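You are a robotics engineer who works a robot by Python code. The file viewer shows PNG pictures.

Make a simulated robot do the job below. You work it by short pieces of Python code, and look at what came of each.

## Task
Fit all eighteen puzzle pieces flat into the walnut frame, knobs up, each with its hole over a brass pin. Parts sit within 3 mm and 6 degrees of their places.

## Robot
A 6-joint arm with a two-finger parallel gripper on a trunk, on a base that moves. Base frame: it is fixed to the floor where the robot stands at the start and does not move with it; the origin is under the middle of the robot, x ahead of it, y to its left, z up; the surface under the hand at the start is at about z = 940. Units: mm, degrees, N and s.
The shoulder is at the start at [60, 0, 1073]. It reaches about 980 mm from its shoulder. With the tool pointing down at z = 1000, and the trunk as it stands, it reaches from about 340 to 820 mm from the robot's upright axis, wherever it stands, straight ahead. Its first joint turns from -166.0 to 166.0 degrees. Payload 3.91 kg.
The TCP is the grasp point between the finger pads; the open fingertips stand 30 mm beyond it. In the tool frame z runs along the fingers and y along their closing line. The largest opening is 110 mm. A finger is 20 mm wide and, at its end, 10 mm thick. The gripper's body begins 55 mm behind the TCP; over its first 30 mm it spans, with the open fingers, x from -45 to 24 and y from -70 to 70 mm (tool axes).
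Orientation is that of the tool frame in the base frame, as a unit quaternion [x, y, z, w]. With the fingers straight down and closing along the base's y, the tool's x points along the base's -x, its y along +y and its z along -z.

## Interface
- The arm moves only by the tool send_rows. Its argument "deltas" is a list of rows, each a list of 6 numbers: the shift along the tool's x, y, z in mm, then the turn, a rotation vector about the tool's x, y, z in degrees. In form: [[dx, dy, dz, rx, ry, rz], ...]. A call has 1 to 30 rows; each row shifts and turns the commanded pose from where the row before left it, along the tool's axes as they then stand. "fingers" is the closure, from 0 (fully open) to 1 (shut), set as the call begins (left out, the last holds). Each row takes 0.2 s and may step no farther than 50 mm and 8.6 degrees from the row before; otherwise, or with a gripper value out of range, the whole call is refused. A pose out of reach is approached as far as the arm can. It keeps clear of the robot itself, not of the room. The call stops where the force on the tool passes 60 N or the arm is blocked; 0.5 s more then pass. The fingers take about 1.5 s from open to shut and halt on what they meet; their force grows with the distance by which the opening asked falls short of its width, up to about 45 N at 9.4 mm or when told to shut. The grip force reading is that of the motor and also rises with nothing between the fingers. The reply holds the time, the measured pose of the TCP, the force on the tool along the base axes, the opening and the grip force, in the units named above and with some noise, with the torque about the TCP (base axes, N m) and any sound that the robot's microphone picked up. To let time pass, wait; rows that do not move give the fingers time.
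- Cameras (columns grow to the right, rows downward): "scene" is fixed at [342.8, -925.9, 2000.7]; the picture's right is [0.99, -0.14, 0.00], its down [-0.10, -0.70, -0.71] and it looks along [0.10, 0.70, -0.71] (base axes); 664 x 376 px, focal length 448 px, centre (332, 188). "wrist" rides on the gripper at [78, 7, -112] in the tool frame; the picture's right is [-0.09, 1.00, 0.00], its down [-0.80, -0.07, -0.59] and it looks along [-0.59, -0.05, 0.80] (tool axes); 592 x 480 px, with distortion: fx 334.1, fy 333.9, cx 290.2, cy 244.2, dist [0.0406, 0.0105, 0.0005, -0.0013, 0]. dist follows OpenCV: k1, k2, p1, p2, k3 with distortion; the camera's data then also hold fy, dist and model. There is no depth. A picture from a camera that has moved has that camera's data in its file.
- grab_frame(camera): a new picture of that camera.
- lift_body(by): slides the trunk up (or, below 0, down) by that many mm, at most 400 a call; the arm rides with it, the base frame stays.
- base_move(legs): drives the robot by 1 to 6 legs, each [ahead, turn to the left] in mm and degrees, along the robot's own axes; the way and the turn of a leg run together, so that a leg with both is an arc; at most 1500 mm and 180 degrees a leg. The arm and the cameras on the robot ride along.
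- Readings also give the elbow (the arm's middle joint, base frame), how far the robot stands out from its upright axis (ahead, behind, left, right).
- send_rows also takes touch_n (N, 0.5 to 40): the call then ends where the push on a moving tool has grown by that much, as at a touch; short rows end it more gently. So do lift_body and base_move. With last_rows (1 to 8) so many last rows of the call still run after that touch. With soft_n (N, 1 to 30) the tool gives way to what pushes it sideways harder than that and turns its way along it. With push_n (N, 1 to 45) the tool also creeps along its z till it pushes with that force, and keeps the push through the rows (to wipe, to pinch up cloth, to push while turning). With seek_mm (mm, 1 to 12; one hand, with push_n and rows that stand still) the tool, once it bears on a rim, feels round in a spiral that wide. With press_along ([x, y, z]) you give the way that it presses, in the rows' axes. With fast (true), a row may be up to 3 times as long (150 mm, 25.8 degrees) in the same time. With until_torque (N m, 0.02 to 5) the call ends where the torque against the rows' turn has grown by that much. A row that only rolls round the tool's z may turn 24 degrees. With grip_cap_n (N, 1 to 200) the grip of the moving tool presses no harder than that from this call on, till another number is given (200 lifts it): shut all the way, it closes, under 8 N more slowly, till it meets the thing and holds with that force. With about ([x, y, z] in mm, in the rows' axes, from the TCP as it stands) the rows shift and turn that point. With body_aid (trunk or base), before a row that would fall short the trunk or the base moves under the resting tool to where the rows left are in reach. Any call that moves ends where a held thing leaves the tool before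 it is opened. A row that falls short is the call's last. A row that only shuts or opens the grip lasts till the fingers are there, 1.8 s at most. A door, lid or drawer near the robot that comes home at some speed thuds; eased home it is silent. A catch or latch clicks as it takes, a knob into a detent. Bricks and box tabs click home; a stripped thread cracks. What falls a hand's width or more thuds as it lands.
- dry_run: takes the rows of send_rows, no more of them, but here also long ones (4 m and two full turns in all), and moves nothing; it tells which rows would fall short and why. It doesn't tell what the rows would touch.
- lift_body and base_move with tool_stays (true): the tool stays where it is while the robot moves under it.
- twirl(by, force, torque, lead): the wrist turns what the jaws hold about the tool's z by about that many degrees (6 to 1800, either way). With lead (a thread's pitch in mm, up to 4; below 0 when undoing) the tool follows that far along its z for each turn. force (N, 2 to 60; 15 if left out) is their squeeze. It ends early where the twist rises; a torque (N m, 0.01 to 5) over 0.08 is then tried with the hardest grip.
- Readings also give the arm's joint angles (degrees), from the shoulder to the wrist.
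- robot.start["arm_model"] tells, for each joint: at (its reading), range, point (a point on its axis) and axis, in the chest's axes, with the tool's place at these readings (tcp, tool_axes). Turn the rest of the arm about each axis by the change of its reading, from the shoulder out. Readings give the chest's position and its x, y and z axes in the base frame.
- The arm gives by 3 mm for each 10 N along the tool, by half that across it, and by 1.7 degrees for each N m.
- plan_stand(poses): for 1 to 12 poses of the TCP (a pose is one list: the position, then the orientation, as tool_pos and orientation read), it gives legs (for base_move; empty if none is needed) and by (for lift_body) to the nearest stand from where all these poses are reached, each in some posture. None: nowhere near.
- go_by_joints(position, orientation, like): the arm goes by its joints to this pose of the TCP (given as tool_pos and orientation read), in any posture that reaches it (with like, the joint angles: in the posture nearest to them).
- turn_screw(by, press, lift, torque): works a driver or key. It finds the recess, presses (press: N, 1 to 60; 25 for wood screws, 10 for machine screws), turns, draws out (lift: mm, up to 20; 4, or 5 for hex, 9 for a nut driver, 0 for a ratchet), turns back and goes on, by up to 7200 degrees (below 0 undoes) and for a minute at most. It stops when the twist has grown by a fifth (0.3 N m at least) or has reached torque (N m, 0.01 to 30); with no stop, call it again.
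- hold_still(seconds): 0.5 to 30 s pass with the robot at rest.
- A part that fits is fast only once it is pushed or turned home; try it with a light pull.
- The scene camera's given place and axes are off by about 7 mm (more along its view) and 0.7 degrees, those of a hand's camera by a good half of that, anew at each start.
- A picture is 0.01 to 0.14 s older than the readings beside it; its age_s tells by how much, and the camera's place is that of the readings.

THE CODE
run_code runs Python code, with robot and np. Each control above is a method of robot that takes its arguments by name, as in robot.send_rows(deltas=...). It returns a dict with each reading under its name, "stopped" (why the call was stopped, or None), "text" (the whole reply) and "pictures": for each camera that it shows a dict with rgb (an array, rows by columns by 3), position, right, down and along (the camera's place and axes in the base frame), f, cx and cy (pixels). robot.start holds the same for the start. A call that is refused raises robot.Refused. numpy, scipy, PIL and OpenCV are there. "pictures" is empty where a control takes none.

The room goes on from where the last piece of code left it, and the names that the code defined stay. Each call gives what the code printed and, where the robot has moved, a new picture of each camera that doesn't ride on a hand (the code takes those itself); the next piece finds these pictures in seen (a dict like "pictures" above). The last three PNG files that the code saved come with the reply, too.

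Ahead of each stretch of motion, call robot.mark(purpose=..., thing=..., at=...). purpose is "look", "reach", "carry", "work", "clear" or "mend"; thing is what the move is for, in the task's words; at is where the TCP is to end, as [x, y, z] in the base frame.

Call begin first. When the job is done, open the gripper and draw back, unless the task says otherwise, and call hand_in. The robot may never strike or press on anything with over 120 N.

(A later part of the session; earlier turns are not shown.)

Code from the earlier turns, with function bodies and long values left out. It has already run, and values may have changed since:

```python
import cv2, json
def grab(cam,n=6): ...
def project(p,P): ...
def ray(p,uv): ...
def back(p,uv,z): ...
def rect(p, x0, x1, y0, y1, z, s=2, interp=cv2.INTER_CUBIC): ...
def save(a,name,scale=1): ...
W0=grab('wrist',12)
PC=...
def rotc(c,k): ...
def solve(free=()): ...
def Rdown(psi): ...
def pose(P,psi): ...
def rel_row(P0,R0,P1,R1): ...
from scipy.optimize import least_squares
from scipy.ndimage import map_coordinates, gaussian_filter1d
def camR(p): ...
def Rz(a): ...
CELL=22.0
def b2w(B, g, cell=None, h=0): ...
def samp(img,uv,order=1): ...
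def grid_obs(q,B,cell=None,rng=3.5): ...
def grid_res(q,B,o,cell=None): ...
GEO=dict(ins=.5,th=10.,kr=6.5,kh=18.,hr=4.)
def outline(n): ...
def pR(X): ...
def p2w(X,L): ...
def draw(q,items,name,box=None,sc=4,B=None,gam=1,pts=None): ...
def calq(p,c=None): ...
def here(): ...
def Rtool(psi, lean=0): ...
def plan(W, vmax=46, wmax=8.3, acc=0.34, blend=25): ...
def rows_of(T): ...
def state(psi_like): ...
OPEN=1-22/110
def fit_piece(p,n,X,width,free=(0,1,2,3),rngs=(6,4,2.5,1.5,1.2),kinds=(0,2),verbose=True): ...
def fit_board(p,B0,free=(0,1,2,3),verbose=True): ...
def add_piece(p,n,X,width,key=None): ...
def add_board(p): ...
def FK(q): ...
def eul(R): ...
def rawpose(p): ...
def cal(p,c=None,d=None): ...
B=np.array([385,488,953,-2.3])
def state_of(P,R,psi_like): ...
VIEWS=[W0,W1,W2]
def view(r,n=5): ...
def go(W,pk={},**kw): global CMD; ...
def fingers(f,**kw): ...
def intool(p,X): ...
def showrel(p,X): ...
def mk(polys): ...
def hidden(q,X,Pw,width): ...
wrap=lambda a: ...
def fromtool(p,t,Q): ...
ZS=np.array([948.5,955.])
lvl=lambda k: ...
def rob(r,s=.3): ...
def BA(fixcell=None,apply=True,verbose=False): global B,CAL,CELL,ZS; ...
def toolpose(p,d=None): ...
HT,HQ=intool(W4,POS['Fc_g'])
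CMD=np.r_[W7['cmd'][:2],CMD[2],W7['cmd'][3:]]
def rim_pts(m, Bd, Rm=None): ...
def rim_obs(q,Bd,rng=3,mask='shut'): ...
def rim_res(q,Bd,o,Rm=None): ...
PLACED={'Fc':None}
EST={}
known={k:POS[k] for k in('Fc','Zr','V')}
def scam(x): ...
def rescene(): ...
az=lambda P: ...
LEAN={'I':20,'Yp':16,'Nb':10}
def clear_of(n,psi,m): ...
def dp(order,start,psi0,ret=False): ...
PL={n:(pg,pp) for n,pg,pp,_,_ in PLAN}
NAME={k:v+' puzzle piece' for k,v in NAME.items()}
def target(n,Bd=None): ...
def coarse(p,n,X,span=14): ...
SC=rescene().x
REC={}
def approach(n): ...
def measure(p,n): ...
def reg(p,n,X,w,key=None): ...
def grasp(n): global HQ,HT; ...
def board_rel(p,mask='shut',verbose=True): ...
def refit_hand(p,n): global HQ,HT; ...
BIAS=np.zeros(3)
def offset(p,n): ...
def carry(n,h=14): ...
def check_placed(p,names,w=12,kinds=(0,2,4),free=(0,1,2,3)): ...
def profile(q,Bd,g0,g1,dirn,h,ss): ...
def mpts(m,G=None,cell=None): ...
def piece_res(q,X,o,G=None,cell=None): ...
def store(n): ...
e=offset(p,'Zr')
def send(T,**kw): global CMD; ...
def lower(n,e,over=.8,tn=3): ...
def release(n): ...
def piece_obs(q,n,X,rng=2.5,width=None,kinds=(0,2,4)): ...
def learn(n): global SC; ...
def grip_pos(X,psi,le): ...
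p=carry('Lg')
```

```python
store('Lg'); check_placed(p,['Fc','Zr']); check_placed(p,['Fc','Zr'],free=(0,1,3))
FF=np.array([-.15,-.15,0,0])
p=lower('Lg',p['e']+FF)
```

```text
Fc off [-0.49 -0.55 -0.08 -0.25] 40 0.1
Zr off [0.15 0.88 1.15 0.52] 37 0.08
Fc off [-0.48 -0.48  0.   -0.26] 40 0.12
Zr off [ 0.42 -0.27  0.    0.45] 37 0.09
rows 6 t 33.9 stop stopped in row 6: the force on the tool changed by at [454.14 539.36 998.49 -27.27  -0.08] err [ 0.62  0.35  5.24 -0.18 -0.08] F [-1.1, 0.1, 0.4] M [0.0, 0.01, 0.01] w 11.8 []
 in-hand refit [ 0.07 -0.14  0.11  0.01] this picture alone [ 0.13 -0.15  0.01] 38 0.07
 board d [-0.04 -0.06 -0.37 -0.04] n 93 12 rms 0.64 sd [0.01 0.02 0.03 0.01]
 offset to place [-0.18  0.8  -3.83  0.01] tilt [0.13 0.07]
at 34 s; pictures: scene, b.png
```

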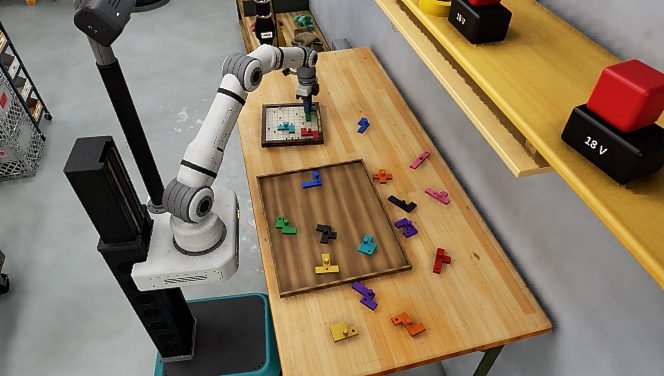

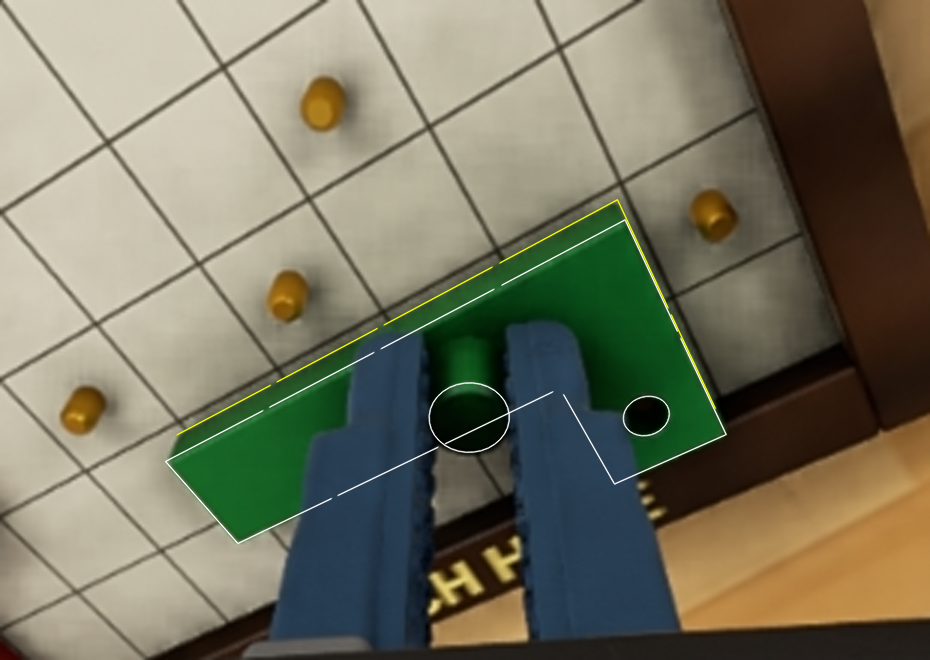

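```python
p=lower('Lg',p['e']*[1,1,1,1],over=.6)
```

```text
rows 3 t 34.9 stop  at [454.13 540.63 995.64 -27.24   0.  ] err [ 0.8   0.81  1.59 -0.16  0.  ] F [0.1, 0.9, -0.4] M [0.01, -0.01, 0.03] w 11.8 []
 in-hand refit [ 0.15 -0.01  0.07  0.12] this picture alone [ 0.06  0.04 -0.04] 38 0.08
 board d [ 0.03  0.09 -0.16 -0.03] n 94 10 rms 0.66 sd [0.01 0.02 0.03 0.01]
 offset to place [-0.34 -0.37 -0.73 -0.12] tilt [ 0.18 -0.05]
at 35 s; pictures: scene, b.png
```

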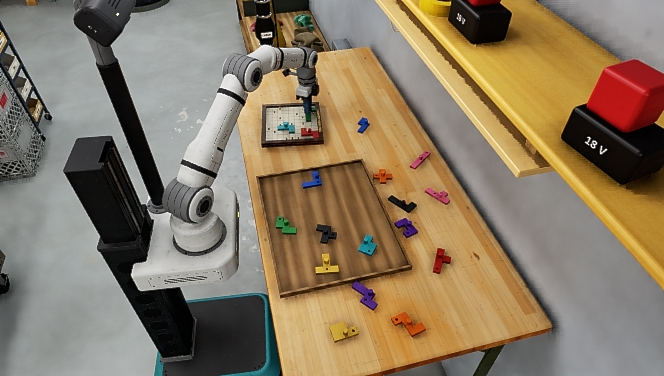

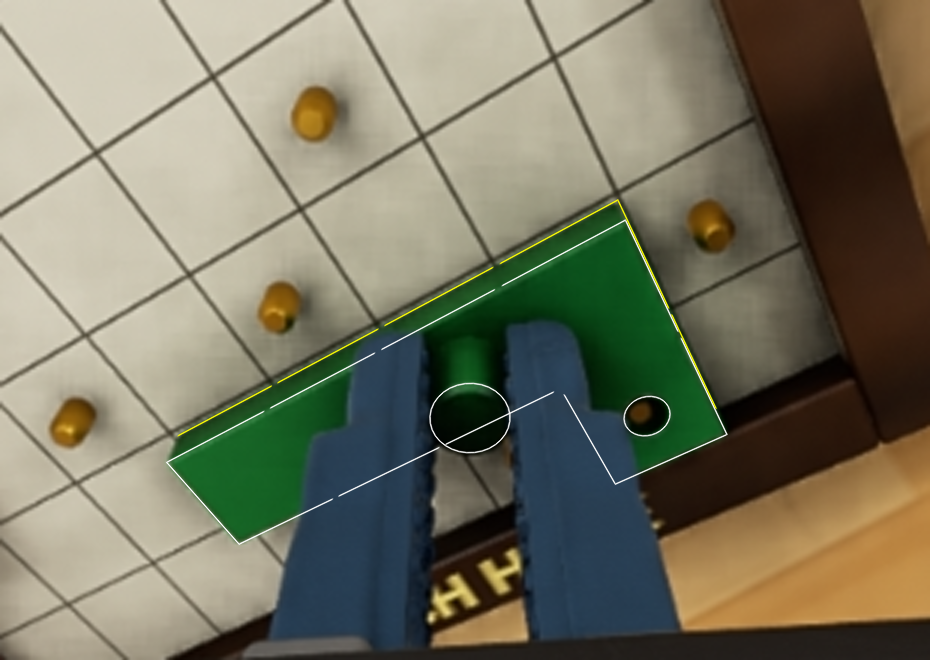

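```python
p=lower('Lg',p['e']*[.6,.6,1,.6],over=.6)
```

```text
rows 2 t 36.1 stop stopped in row 2: the force on the tool changed by at [454.02 540.52 995.26 -27.24   0.01] err [ 0.89  0.92  2.54 -0.09  0.01] F [-1.1, -0.1, 1.2] M [0.03, -0.02, 0.01] w 11.8 []
 in-hand refit [ 0.15 -0.04  0.11  0.2 ] this picture alone [ 0.06  0.04 -0.04] 37 0.11
 board d [-0.04 -0.04 -0.47 -0.02] n 94 10 rms 0.63 sd [0.01 0.02 0.03 0.01]
 offset to place [-0.3  -0.36 -0.71 -0.19] tilt [ 0.19 -0.06]
at 36 s; pictures: scene, b.png
```

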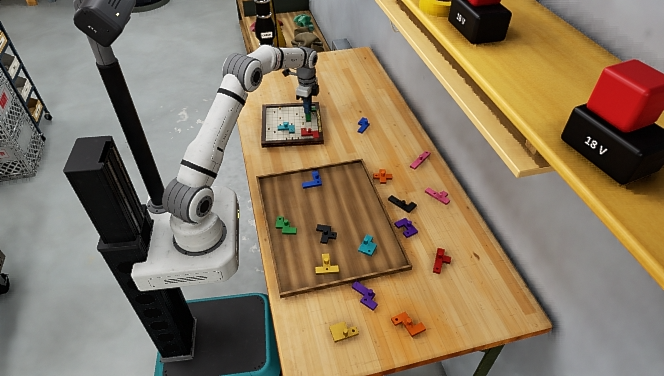

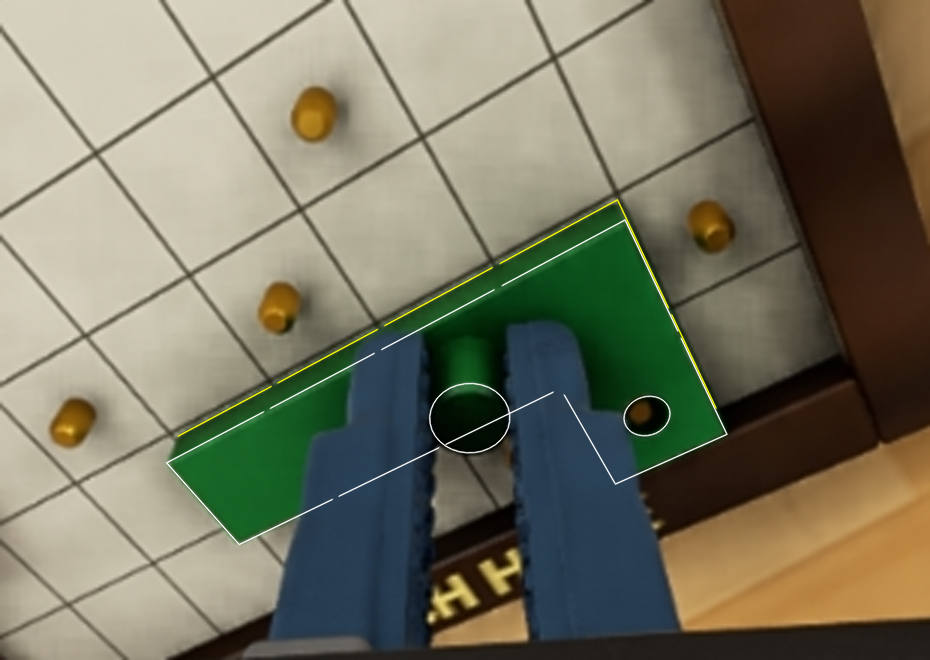

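```python
SEAT=9.6
def approach(n):
    psi=PL[n][0]; le=LEAN.get(n,0); G=grip_pos(EST[n],psi,le)
    up=np.r_[CMD[:2],CMD[2]+48,CMD[3:]]; end=np.r_[G[:2],G[2]+27,psi,le]; mid=up+(end-up)*.85; mid[2]=1032
    d=robot.dry_run(deltas=rows_of(np.array([CMD,up,(up+mid)/2,mid,end,np.r_[G,psi,le]])))['text']
    assert 'every row' in d,d
    robot.mark(purpose='reach',thing=NAME[n],at=G.round(1).tolist())
    p=go([up,mid,end],pk=dict(acc=.26,blend=40)); measure(p,n); return p
release('Lg'); print(EST['I']); p=approach('I')
```

```text
fingers t 36.6 None at [454.06 540.53 995.1  -27.24   0.01] -0.01 F [-0.3, -0.7, 0.1] w 21.6 0.0
 board d [-0.12 -0.06 -0.28 -0.01] n 93 9 rms 0.62 sd [0.01 0.02 0.03 0.01]
Lg off [0.56 0.49 0.   0.24] 14 0.14
[829.83679704 224.75265805 948.49130468  43.50158968]
rows 15 t 40.2 stop None at [ 822.65  225.73 1011.15  -19.99   20.05] err [-0.35 -1.5   1.22  0.01  0.05] 0.02 F [-0.6, -0.6, 0.1] w 21.6 0.0 []
 fit I [829.97 221.63 948.49  43.14] n 54 res 0.392 0.376
 fit I [826.09 222.24 952.36  42.98] n 54 res 0.124 1.221
 vs scene [ 0.1 -3.1  0.  -0.4]
at 40 s; pictures: scene, c.png, a.png
```

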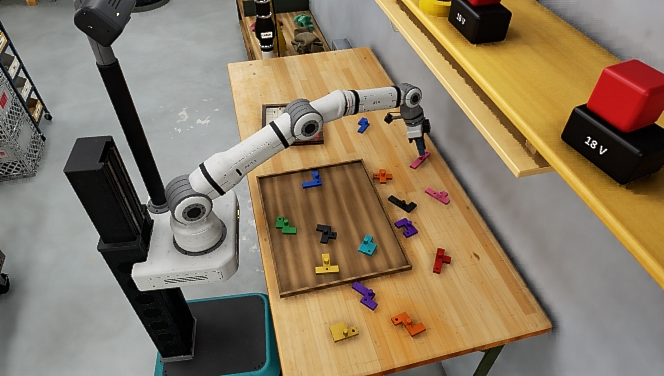

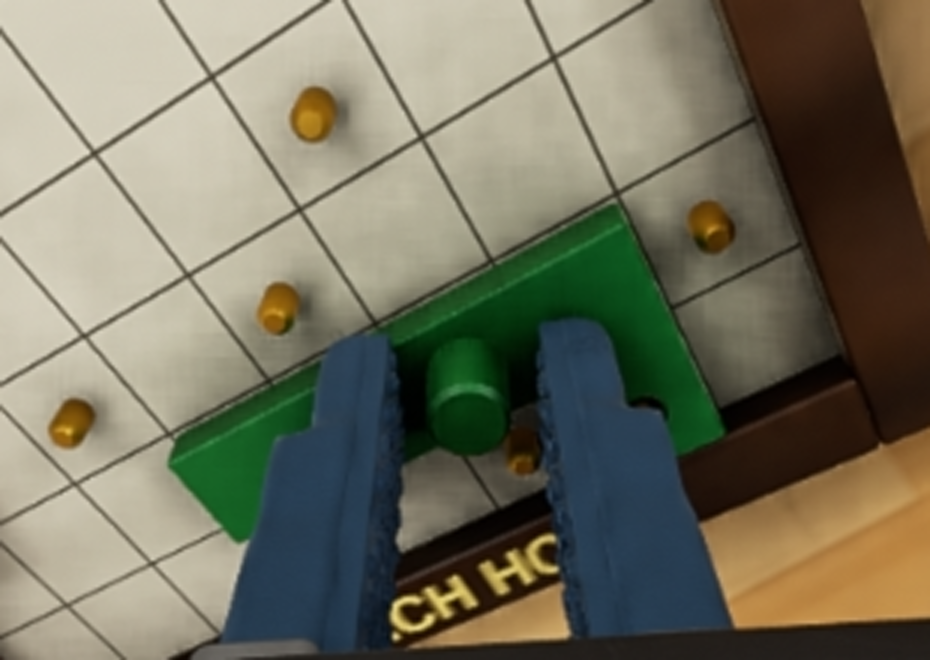

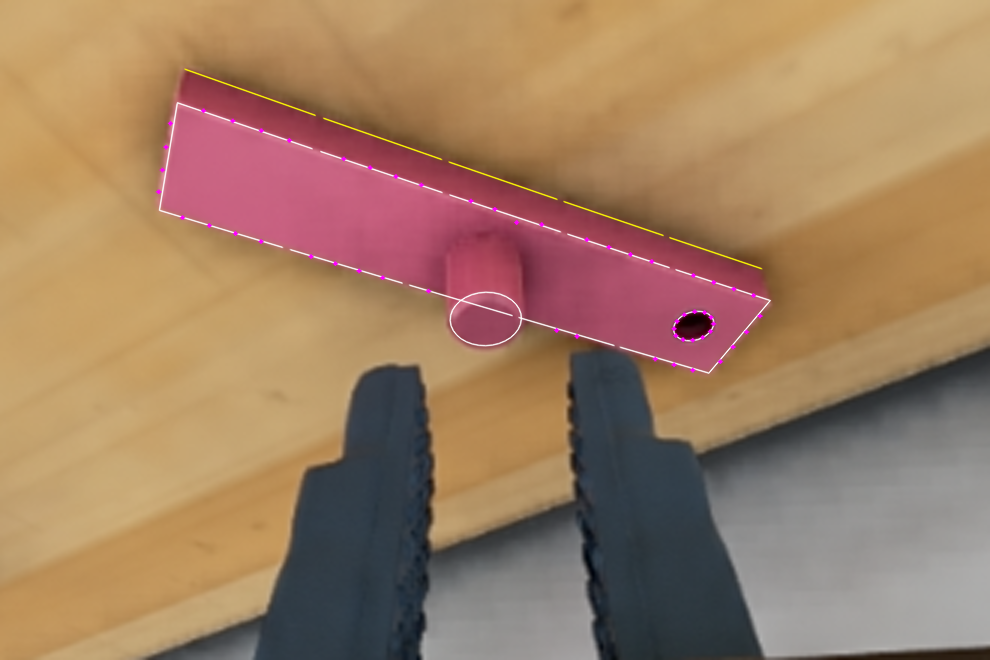

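```python
print(FK(p['rd']['joint angles'])[0],p['rd']['tool_pos'],rawpose(p)[0],p['rd']['joint angles'],p['rd']['chest position'],p['rd']['trunk travel left (down, up)'],p['rd']['chest axes'])
q=calq(p); X=REC['I']['X'].copy(); o=piece_obs(q,'I',X,2.5,22,(0,1,2,4))
r=least_squares(lambda x:piece_res(q,x,o),X); print(r.x,[(kk,r.fun[o[:,4]==kk].round(1).tolist()) for kk in(0,1,2,4)])
draw(q,[('I',r.x)],'a.png',sc=6,pts=o[:,5:7]);
r=least_squares(lambda x:piece_res(q,x,o),np.r_[X,0,0]); print(r.x,[(kk,r.fun[o[:,4]==kk].round(1).tolist()) for kk in(0,1,2,4)])
```

```text
[ 822.75337245  225.43811068 1011.56164558] [822.7, 226.0, 1011.7] [ 821.90974268  226.71254154 1009.72161499] [-19.7, 61.3, 0.0, 38.8, -14.0, 64.8, 44.0] [2.1, 0.1, 1072.6] [-498.0, 112.0] [[1.0, 0.0, -0.0003], [0.0, 1.0, -0.0001], [0.0003, 0.0001, 1.0]]
[828.97463444 221.87633276 949.57842     42.98207075] [(0, [-0.0, -0.2, -0.2, -0.3, -0.4, -0.3, -0.3, -0.3, -0.2, -0.2, -0.2, -0.1, 0.1, 0.0, 0.1, 0.0, -0.2, -0.1, -0.2, -0.2, -0.3, -0.4]), (1, [0.1, 0.3, 0.1, 0.1, 0.2, 0.1, 0.2, 0.2, 0.1, 0.1, 0.1, -0.1, -0.0, 0.0, 0.1, 0.0, 0.2, 0.2, 0.1, 0.3]), (2, [0.3, 0.3, 0.3, -0.0, -0.1, -0.2, -0.0, 0.0, 0.0, 0.3, 0.4, 0.3]), (4, [-0.4, 0.5, -0.4, -0.4, -0.3, -0.3, -0.3, -0.3, -0.3, -0.3, -0.3, -0.3, -0.3, -0.3, -0.3, -0.3, -0.4, -0.4, -0.4, -0.4])]
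[829.12148514 221.72585032 949.18112771  43.22103691  -1.11769564  -1.61749179] [(0, [0.2, 0.1, -0.1, -0.4, -0.6, 0.0, -0.0, 0.0, -0.0, 0.0, -0.0, 0.1, 0.1, -0.1, -0.0, -0.1, -0.1, 0.0, -0.0, -0.1, -0.1, -0.1]), (1, [0.0, 0.2, 0.0, 0.0, 0.1, 0.0, 0.1, 0.1, 0.1, 0.1, 0.1, -0.2, -0.0, 0.0, 0.0, -0.0, 0.2, 0.2, 0.1, 0.2]), (2, [0.3, 0.2, 0.4, 0.2, 0.1, 0.0, 0.1, 0.1, 0.1, 0.4, 0.5, 0.3]), (4, [-0.2, 0.8, -0.2, -0.2, -0.1, -0.1, -0.1, -0.1, -0.1, -0.0, -0.1, -0.0, -0.0, -0.0, -0.0, -0.0, -0.2, -0.2, -0.2, -0.2])]
at 40 s; pictures: a.png
```

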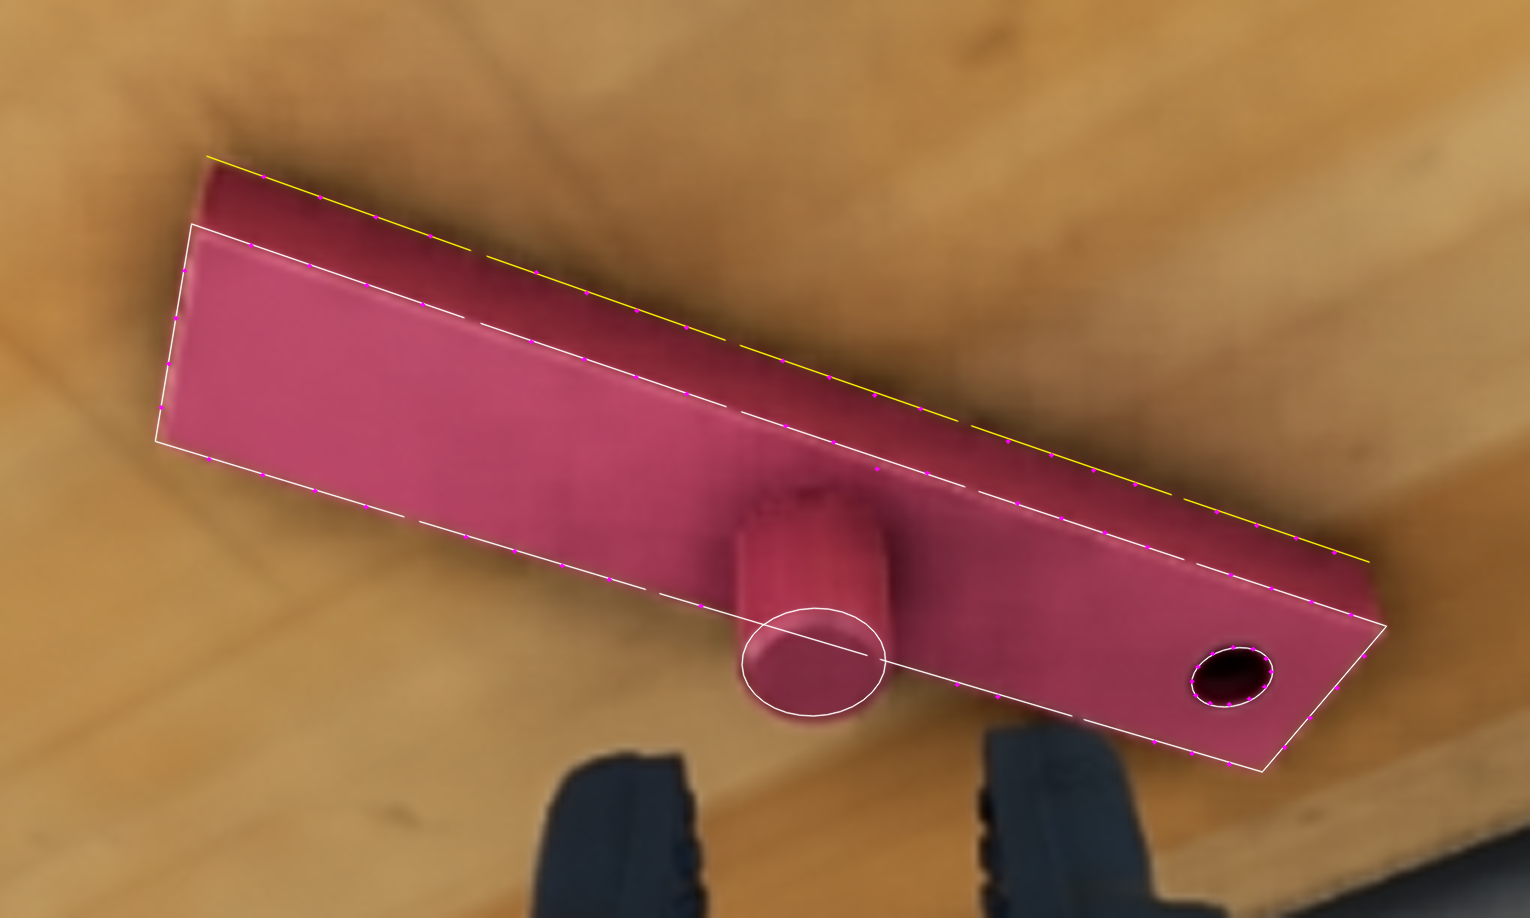

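```python
ZS[0]=949.1; GEO['kh']=16.
def fit_piece(p,n,X,width,free=(0,1,2,3),rngs=(6,4,2.5,1.5,1.2),kinds=(0,2,4),verbose=True):
    q=calq(p); X=np.array(X,float); free=list(free)
    for it,rng in enumerate(rngs):
        o=piece_obs(q,n,X,rng,width,kinds); fr=[i for i in free if i in(0,1,3)] if rng>3 else free; X0=X.copy()
        def f(x):
            Y=X.copy(); Y[fr]=x; return np.r_[piece_res(q,Y,o),(x-X0[fr])*.05]
        r=least_squares(f,X[fr],loss='soft_l1',f_scale=.4); X[fr]=r.x
    if verbose: print(' fit',n,X.round(2),'n',len(o),'res',np.median(abs(r.fun)).round(3),r.fun.std().round(3))
    return X,o
def rob(r,s=.4): return np.sign(r)*s*np.sqrt(2*(np.sqrt(1+(r/s)**2)-1))
def send(T,**kw):
    global CMD
    T=np.array([CMD]+list(T)); rows=rows_of(T); assert len(rows)<=30,len(rows)
    r=robot.send_rows(deltas=rows,**kw)
    p=view(r); st,roll=state_of(*toolpose(p),T[-1][3]); p['cmd']=T[-1]; p['from']=T[0]
    print('rows',len(T)-1,'t',r['clock'],'stop',(r['stopped'] or '')[:50],'at',st.round(2),'err',(st-T[-1]).round(2),'F',r['force'],'M',r['ft_torque'],'w',r['grip_width'],[l for l in r['text'].split('\n') if 'sound' in l or 'heard' in l])
    CMD=T[-1].copy()
    if r['stopped']: CMD[2]=st[2]
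    return p
STEADY=np.array([.7,0,0])
def carry(n,h=13):
    Xg=REC[n]['Xg']; T=target(n); psi=state_of(*toolpose(REC[n]['grip']),CMD[3])[0][3]+T[3]-Xg[3]; psi=PL[n][1]+wrap(psi-PL[n][1]); le=CMD[4]
    Pp=T[:3]-Rtool(psi,le).apply(HT+BIAS)
    robot.mark(purpose='carry',thing=NAME[n],at=Pp.round(1).tolist()); Pp=Pp-STEADY
    at=lambda z:[Pp[0],Pp[1],Pp[2]+z,psi,le]; dp_=np.clip((psi-CMD[3])*.08,-8,8)
    W=[CMD,CMD+[0,0,22,0,0],[CMD[0],CMD[1],1052,CMD[3]+dp_,le],at(62),at(h+7)]
    for acc in(.26,.34,.5):
        Tr=list(plan(W,acc=acc,blend=35)[1:])+[at(h+3.8),at(h+1.5),at(h)]
        if len(Tr)<=30: break
    d=robot.dry_run(deltas=rows_of(np.array([CMD]+Tr)))['text']; assert 'every row' in d,d
    p=send(Tr)
    o=refit_hand(p,n); offset(p,n); REC[n]['over']=p
    draw(calq(p),[(n,fromtool(p,HT,HQ))],'a.png',box=[0,592,0,310],sc=2,pts=np.vstack([o[:,5:7],p['go'][:,2:4],p['ro'][:,5:7]]))
    return p
grasp('I'); learn('I'); p=carry('I')
```

```text
rows 4 t 41.3 stop None at [822.91 222.83 983.15 -20.06  20.02] err [ 0.45 -1.38 -0.39 -0.06  0.02] 0.04 F [-0.3, -0.9, -0.1] w 21.6 0.0 []
   in tool [ 6.82  1.12 33.76] [63.02 20.02 -0.04]
fingers t 42.5 None at [823.53 222.69 982.99 -20.03  20.04] 0.03 F [1.0, 0.2, 0.3] w 11.8 25.9
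 fit I [828.57 220.66 949.1   42.95] n 50 res 0.279 0.3
   in tool [ 6.51 -0.2  33.7 ] [62.99 20.04 -0.03]
 fit I [828.35 220.79 949.36  42.92] n 50 res 0.26 0.285
rows 18 t 46.3 stop  at [ 468.55  491.17 1008.91   24.74   20.12] err [ 0.74 -2.21 -1.    0.07  0.12] F [0.1, 0.6, -1.3] M [0.01, 0.0, 0.03] w 11.8 []
 in-hand refit [-0.14  0.09  0.25  0.01] this picture alone [ 0.04 -0.01  0.02] 49 0.14
 board d [ 0.11 -0.18 -0.55 -0.  ] n 52 19 rms 0.54 sd [0.02 0.02 0.04 0.01]
 offset to place [  0.22   1.92 -12.8   -0.08] tilt [ 0.18 -0.01]
at 46 s; pictures: scene, a.png
```

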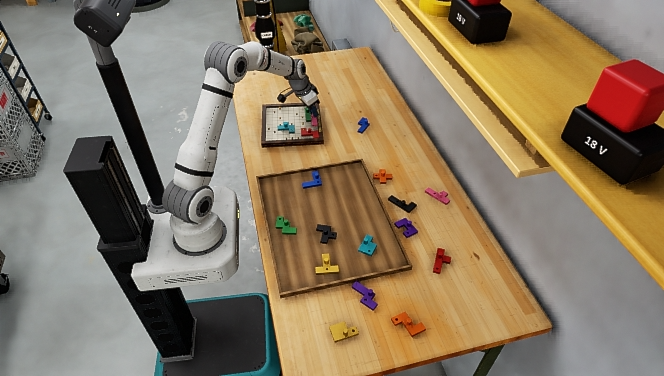

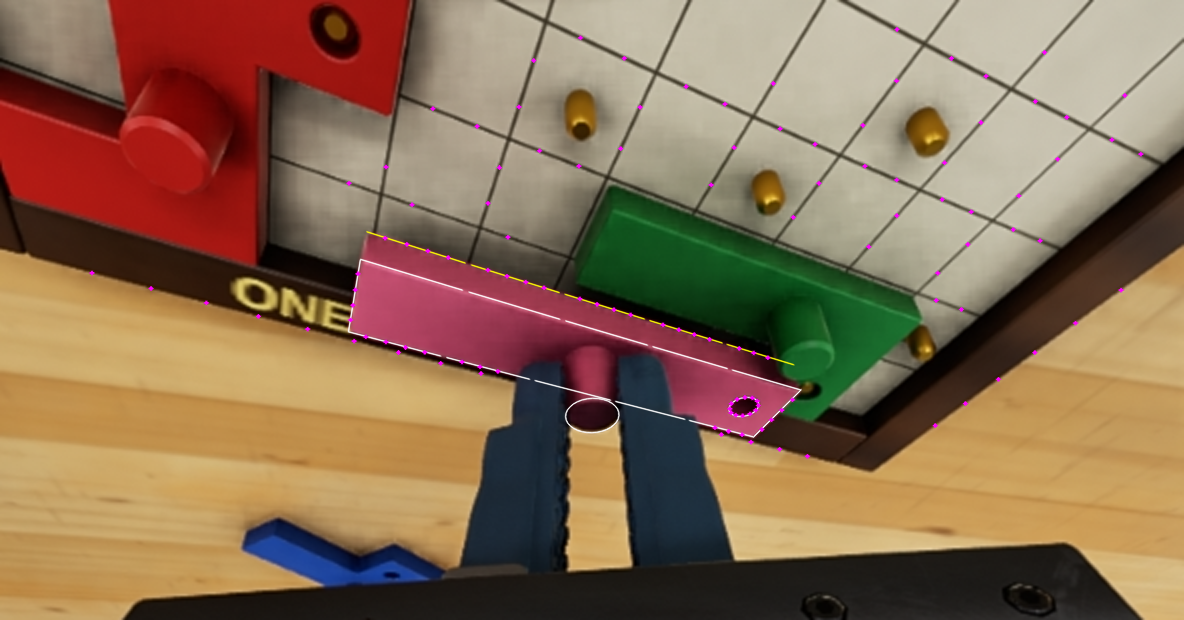

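```python
store('I'); check_placed(p,['Lg','Zr']); check_placed(p,['Lg','Zr'],free=(0,1,3))
def align(n,e,h=10.8):
    p=send([CMD+[e[0],e[1],e[2]+h,e[3],0]]); offset(p,n); return p
SH=np.array([.2,.1,0,0])
p=align('I',p['e']+SH)
```

```text
Lg off [0.2  0.23 0.09 0.16] 49 0.22
Zr off [-0.11  0.64  1.15  0.57] 35 0.31
Lg off [0.27 0.31 0.   0.16] 49 0.21
Zr off [0.59 0.45 0.   0.68] 35 0.37
rows 1 t 46.9 stop  at [ 469.21  493.77 1007.67   24.78   20.11] err [ 0.98 -1.63 -0.23  0.18  0.11] F [-1.0, -0.1, -0.7] M [0.01, 0.0, 0.03] w 11.8 []
 board d [ 0.19 -0.16  0.12  0.08] n 51 18 rms 0.59 sd [0.02 0.02 0.04 0.01]
 offset to place [ -0.38  -0.49 -10.91  -0.04] tilt [ 0.09 -0.04]
at 47 s; pictures: scene
```

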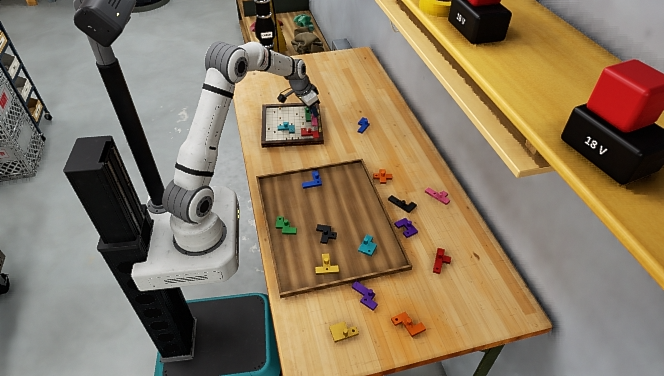

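```python
def lower(n,e,over=.8,tn=3):
    A=CMD+[e[0],e[1],min(-.3,max(e[2]+11.3,-2.5)),e[3],0]; Z=CMD[2]+e[2]-over; k=int(np.ceil((A[2]-Z)/3.2))
    p=send([A]+[np.r_[A[:2],z,A[3:]] for z in np.linspace(A[2],Z,k+1)[1:]],touch_n=tn)
    o=refit_hand(p,n); e=offset(p,n); REC[n]['seat']=p
    draw(calq(p),[(n,fromtool(p,HT,HQ))],'b.png',box=[140,450,70,290],sc=3)
    return p
p=lower('I',(p['e']+SH)*[1,.6,1,1])
```

```text
rows 5 t 48.4 stop stopped in row 5: the force on the tool changed by at [ 468.71  493.61 1003.64   24.8    19.91] err [ 0.66 -1.56  7.44  0.24 -0.09] F [-0.1, -2.6, -0.6] M [-0.14, 0.05, 0.02] w 11.8 []
 in-hand refit [-0.15  0.21  0.38 -0.2 ] this picture alone [ 0.18  0.07 -0.15] 48 0.16
 board d [-0.24 -0.05 -0.06  0.04] n 52 18 rms 0.57 sd [0.02 0.02 0.04 0.01]
 offset to place [-0.14 -0.24 -7.16  0.12] tilt [-0.11  0.09]
at 48 s; pictures: scene, b.png
```

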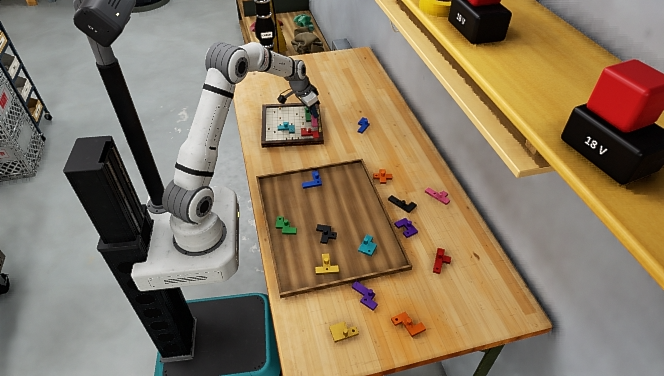

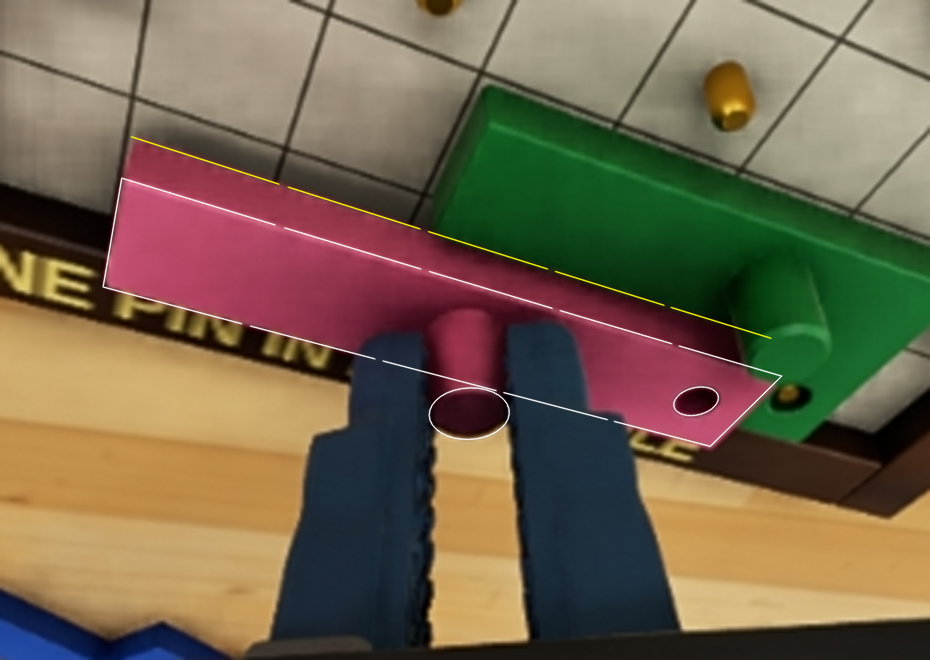

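```python
pa=VIEWS[-2]
for v in(pa,p):
    Xh=fromtool(v,HT,HQ); X,o=fit_piece(v,'I',Xh,12,free=range(6),rngs=(2,1.5),kinds=(0,2,4)); print((X-Xh).round(2),(X[:4]-target('I',v['Bv'])).round(2))
    check_placed(v,['Lg'],free=(0,1,3))
save(np.vstack([draw(calq(v),[],None,box=[165,440,100,230],sc=5,gam=.75) for v in(pa,p)]+[cv2.resize(128+3*(p['rgb']-pa['rgb'])[100:230,165:440],None,fx=5,fy=5,interpolation=cv2.INTER_CUBIC)]),'a.png')
```

```text
fit I [474.22 495.83 973.87  87.98   0.39  -1.72] n 47 res 0.274 0.481
[ 0.23 -0.14 -0.29  0.43  0.31 -1.68] [ 0.52  0.43 10.74  0.25]
Lg off [0.27 0.4  0.   0.11] 50 0.24
 fit I [473.53 495.71 969.95  88.08   0.67  -0.79] n 49 res 0.188 0.317
[ 0.12  0.01 -0.16  0.51  0.78 -0.88] [0.26 0.25 7.   0.39]
Lg off [0.25 0.34 0.   0.05] 49 0.27
at 48 s; pictures: a.png
```

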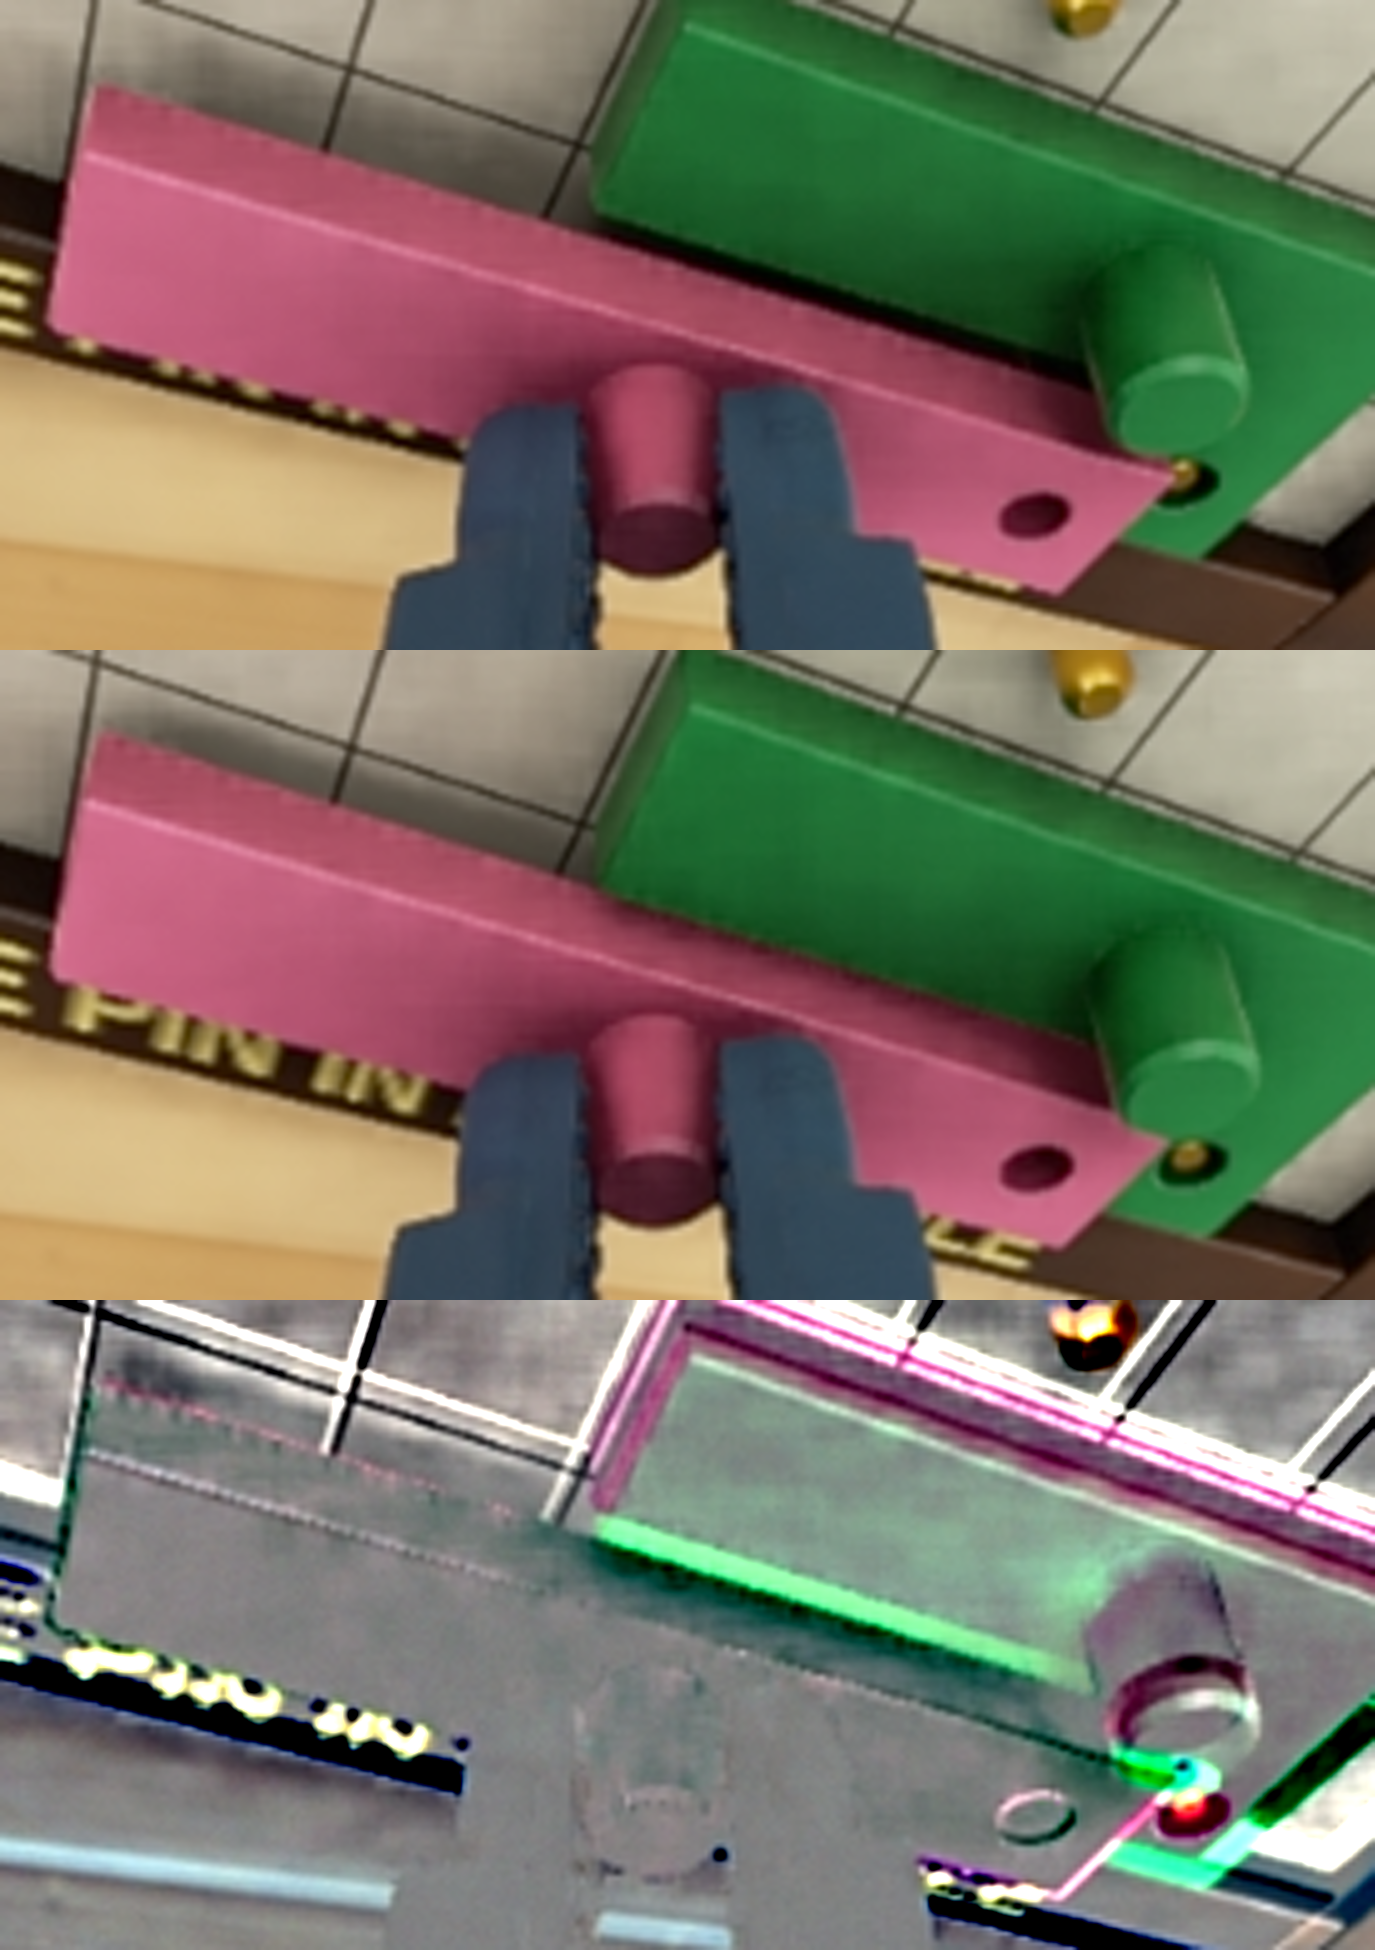

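```python
p=lower('I',np.array([-.05,-.55,-7.1,0]),tn=4)
```

```text
rows 4 t 49.7 stop stopped in row 4: the force on the tool changed by at [ 468.93  493.47 1002.48   24.77   20.06] err [ 0.93 -1.14  6.74  0.21  0.06] F [-1.2, 0.1, -1.0] M [-0.02, 0.03, 0.05] w 11.8 []
 in-hand refit [-0.2   0.24  0.39 -0.13] this picture alone [ 0.17  0.07 -0.1 ] 39 0.12
 board d [-0.05  0.08 -0.03 -0.01] n 52 18 rms 0.56 sd [0.02 0.02 0.04 0.01]
 offset to place [-0.13 -0.2  -6.01  0.02] tilt [0.15 0.05]
at 50 s; pictures: scene, b.png
```

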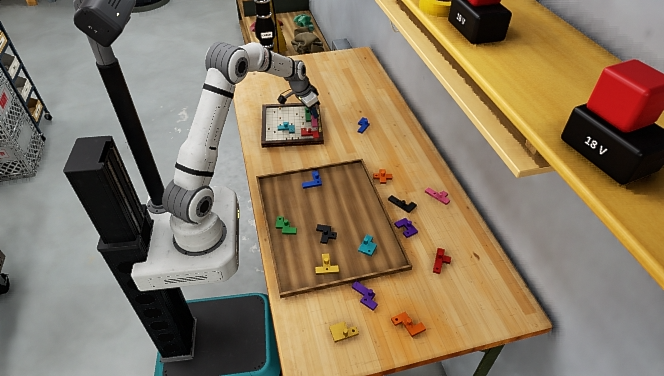

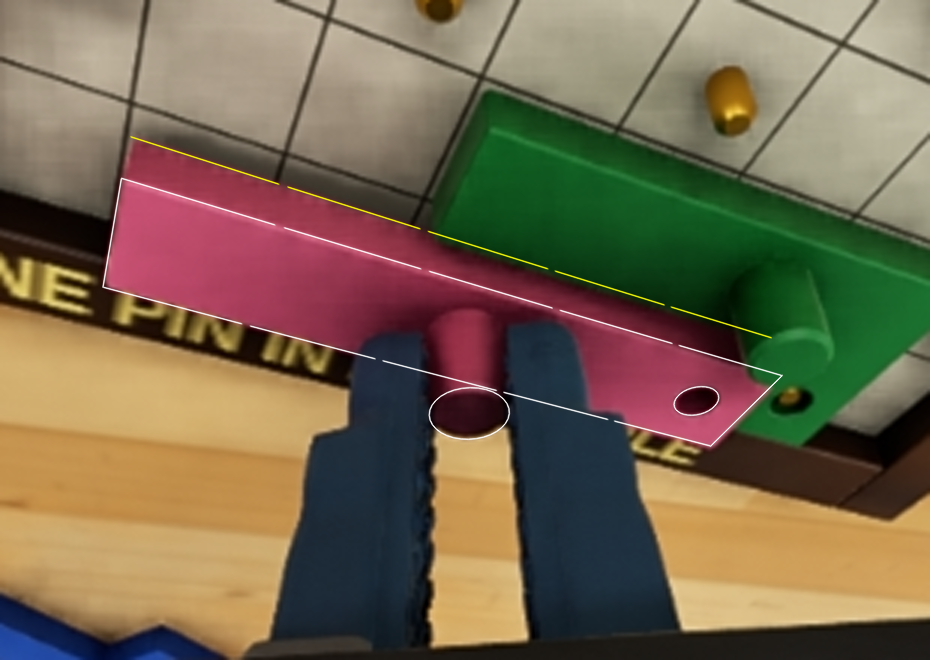

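```python
p=lower('I',np.array([-.6,-.1,-6.0,0.05]),tn=5)
```

```text
rows 4 t 50.8 stop  at [468.6  493.45 996.27  24.77  20.05] err [ 1.2  -1.07  0.59  0.16  0.05] F [-0.4, 0.1, 0.6] M [-0.12, 0.04, 0.01] w 11.8 []
 in-hand refit [-0.23  0.15  0.31 -0.08] this picture alone [ 0.05 -0.   -0.06] 38 0.18
 board d [ 0.3  -0.29 -0.64  0.08] n 51 18 rms 0.66 sd [0.02 0.02 0.04 0.01]
 offset to place [ 0.45 -0.22 -0.32  0.06] tilt [-0.03 -0.02]
at 51 s; pictures: scene, b.png
```

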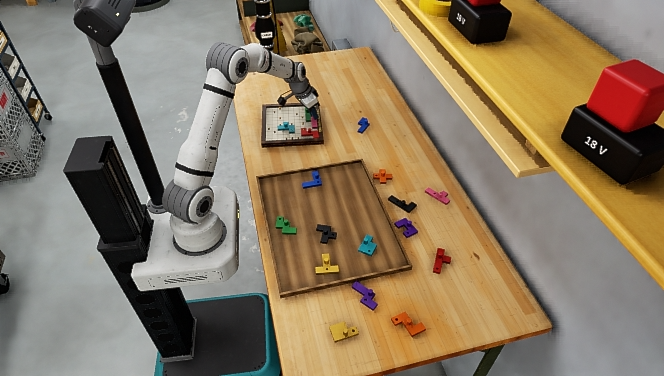

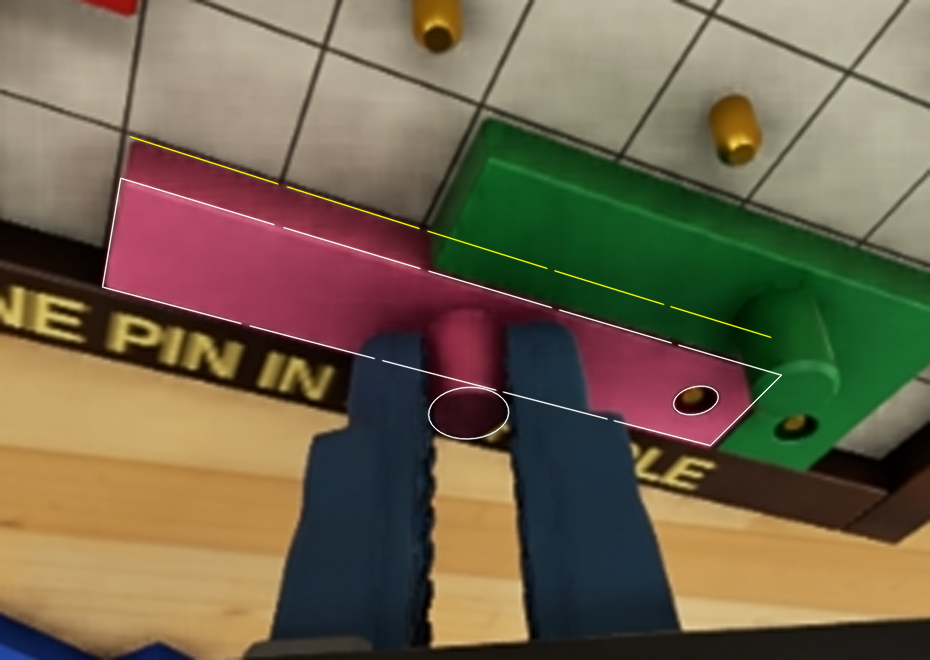

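```python
def sync(p):
    global CMD
    st=state_of(*toolpose(p),CMD[3])[0]; st[:4]-=p['Bv']-B
    d=(st-CMD)[:2]; CMD[:2]+=.8*(d-STEADY[:2])
release('I'); check_placed(VIEWS[-1],['I','Lg'],22); sync(VIEWS[-1]); p=approach('Nb')
```

```text
fingers t 51.6 None at [468.68 493.98 995.28  24.75  20.06] 0.05 F [-0.1, 0.5, 0.2] w 21.8 0.1
 board d [ 0.23  0.26 -0.18  0.02] n 52 18 rms 0.59 sd [0.02 0.02 0.04 0.01]
I off [-0.22  0.25  0.    0.16] 27 0.14
I off [-0.48  0.21  0.14  0.  ] 44 0.29
Lg off [ 0.3  -0.13  0.44  0.56] 47 0.22
rows 9 t 53.9 stop None at [ 671.28  450.1  1010.78    0.16    9.82] err [ 0.53 -0.45  0.49  0.16 -0.18] -0.09 F [-0.3, -0.3, 0.0] w 21.8 0.2 []
 fit Nb [674.01 453.89 949.1   52.58] n 54 res 0.179 0.335
 fit Nb [674.63 453.97 948.01  52.7 ] n 54 res 0.145 0.18
 vs scene [0.1 3.3 0.  0.6]
at 54 s; pictures: scene, c.png, a.png
```

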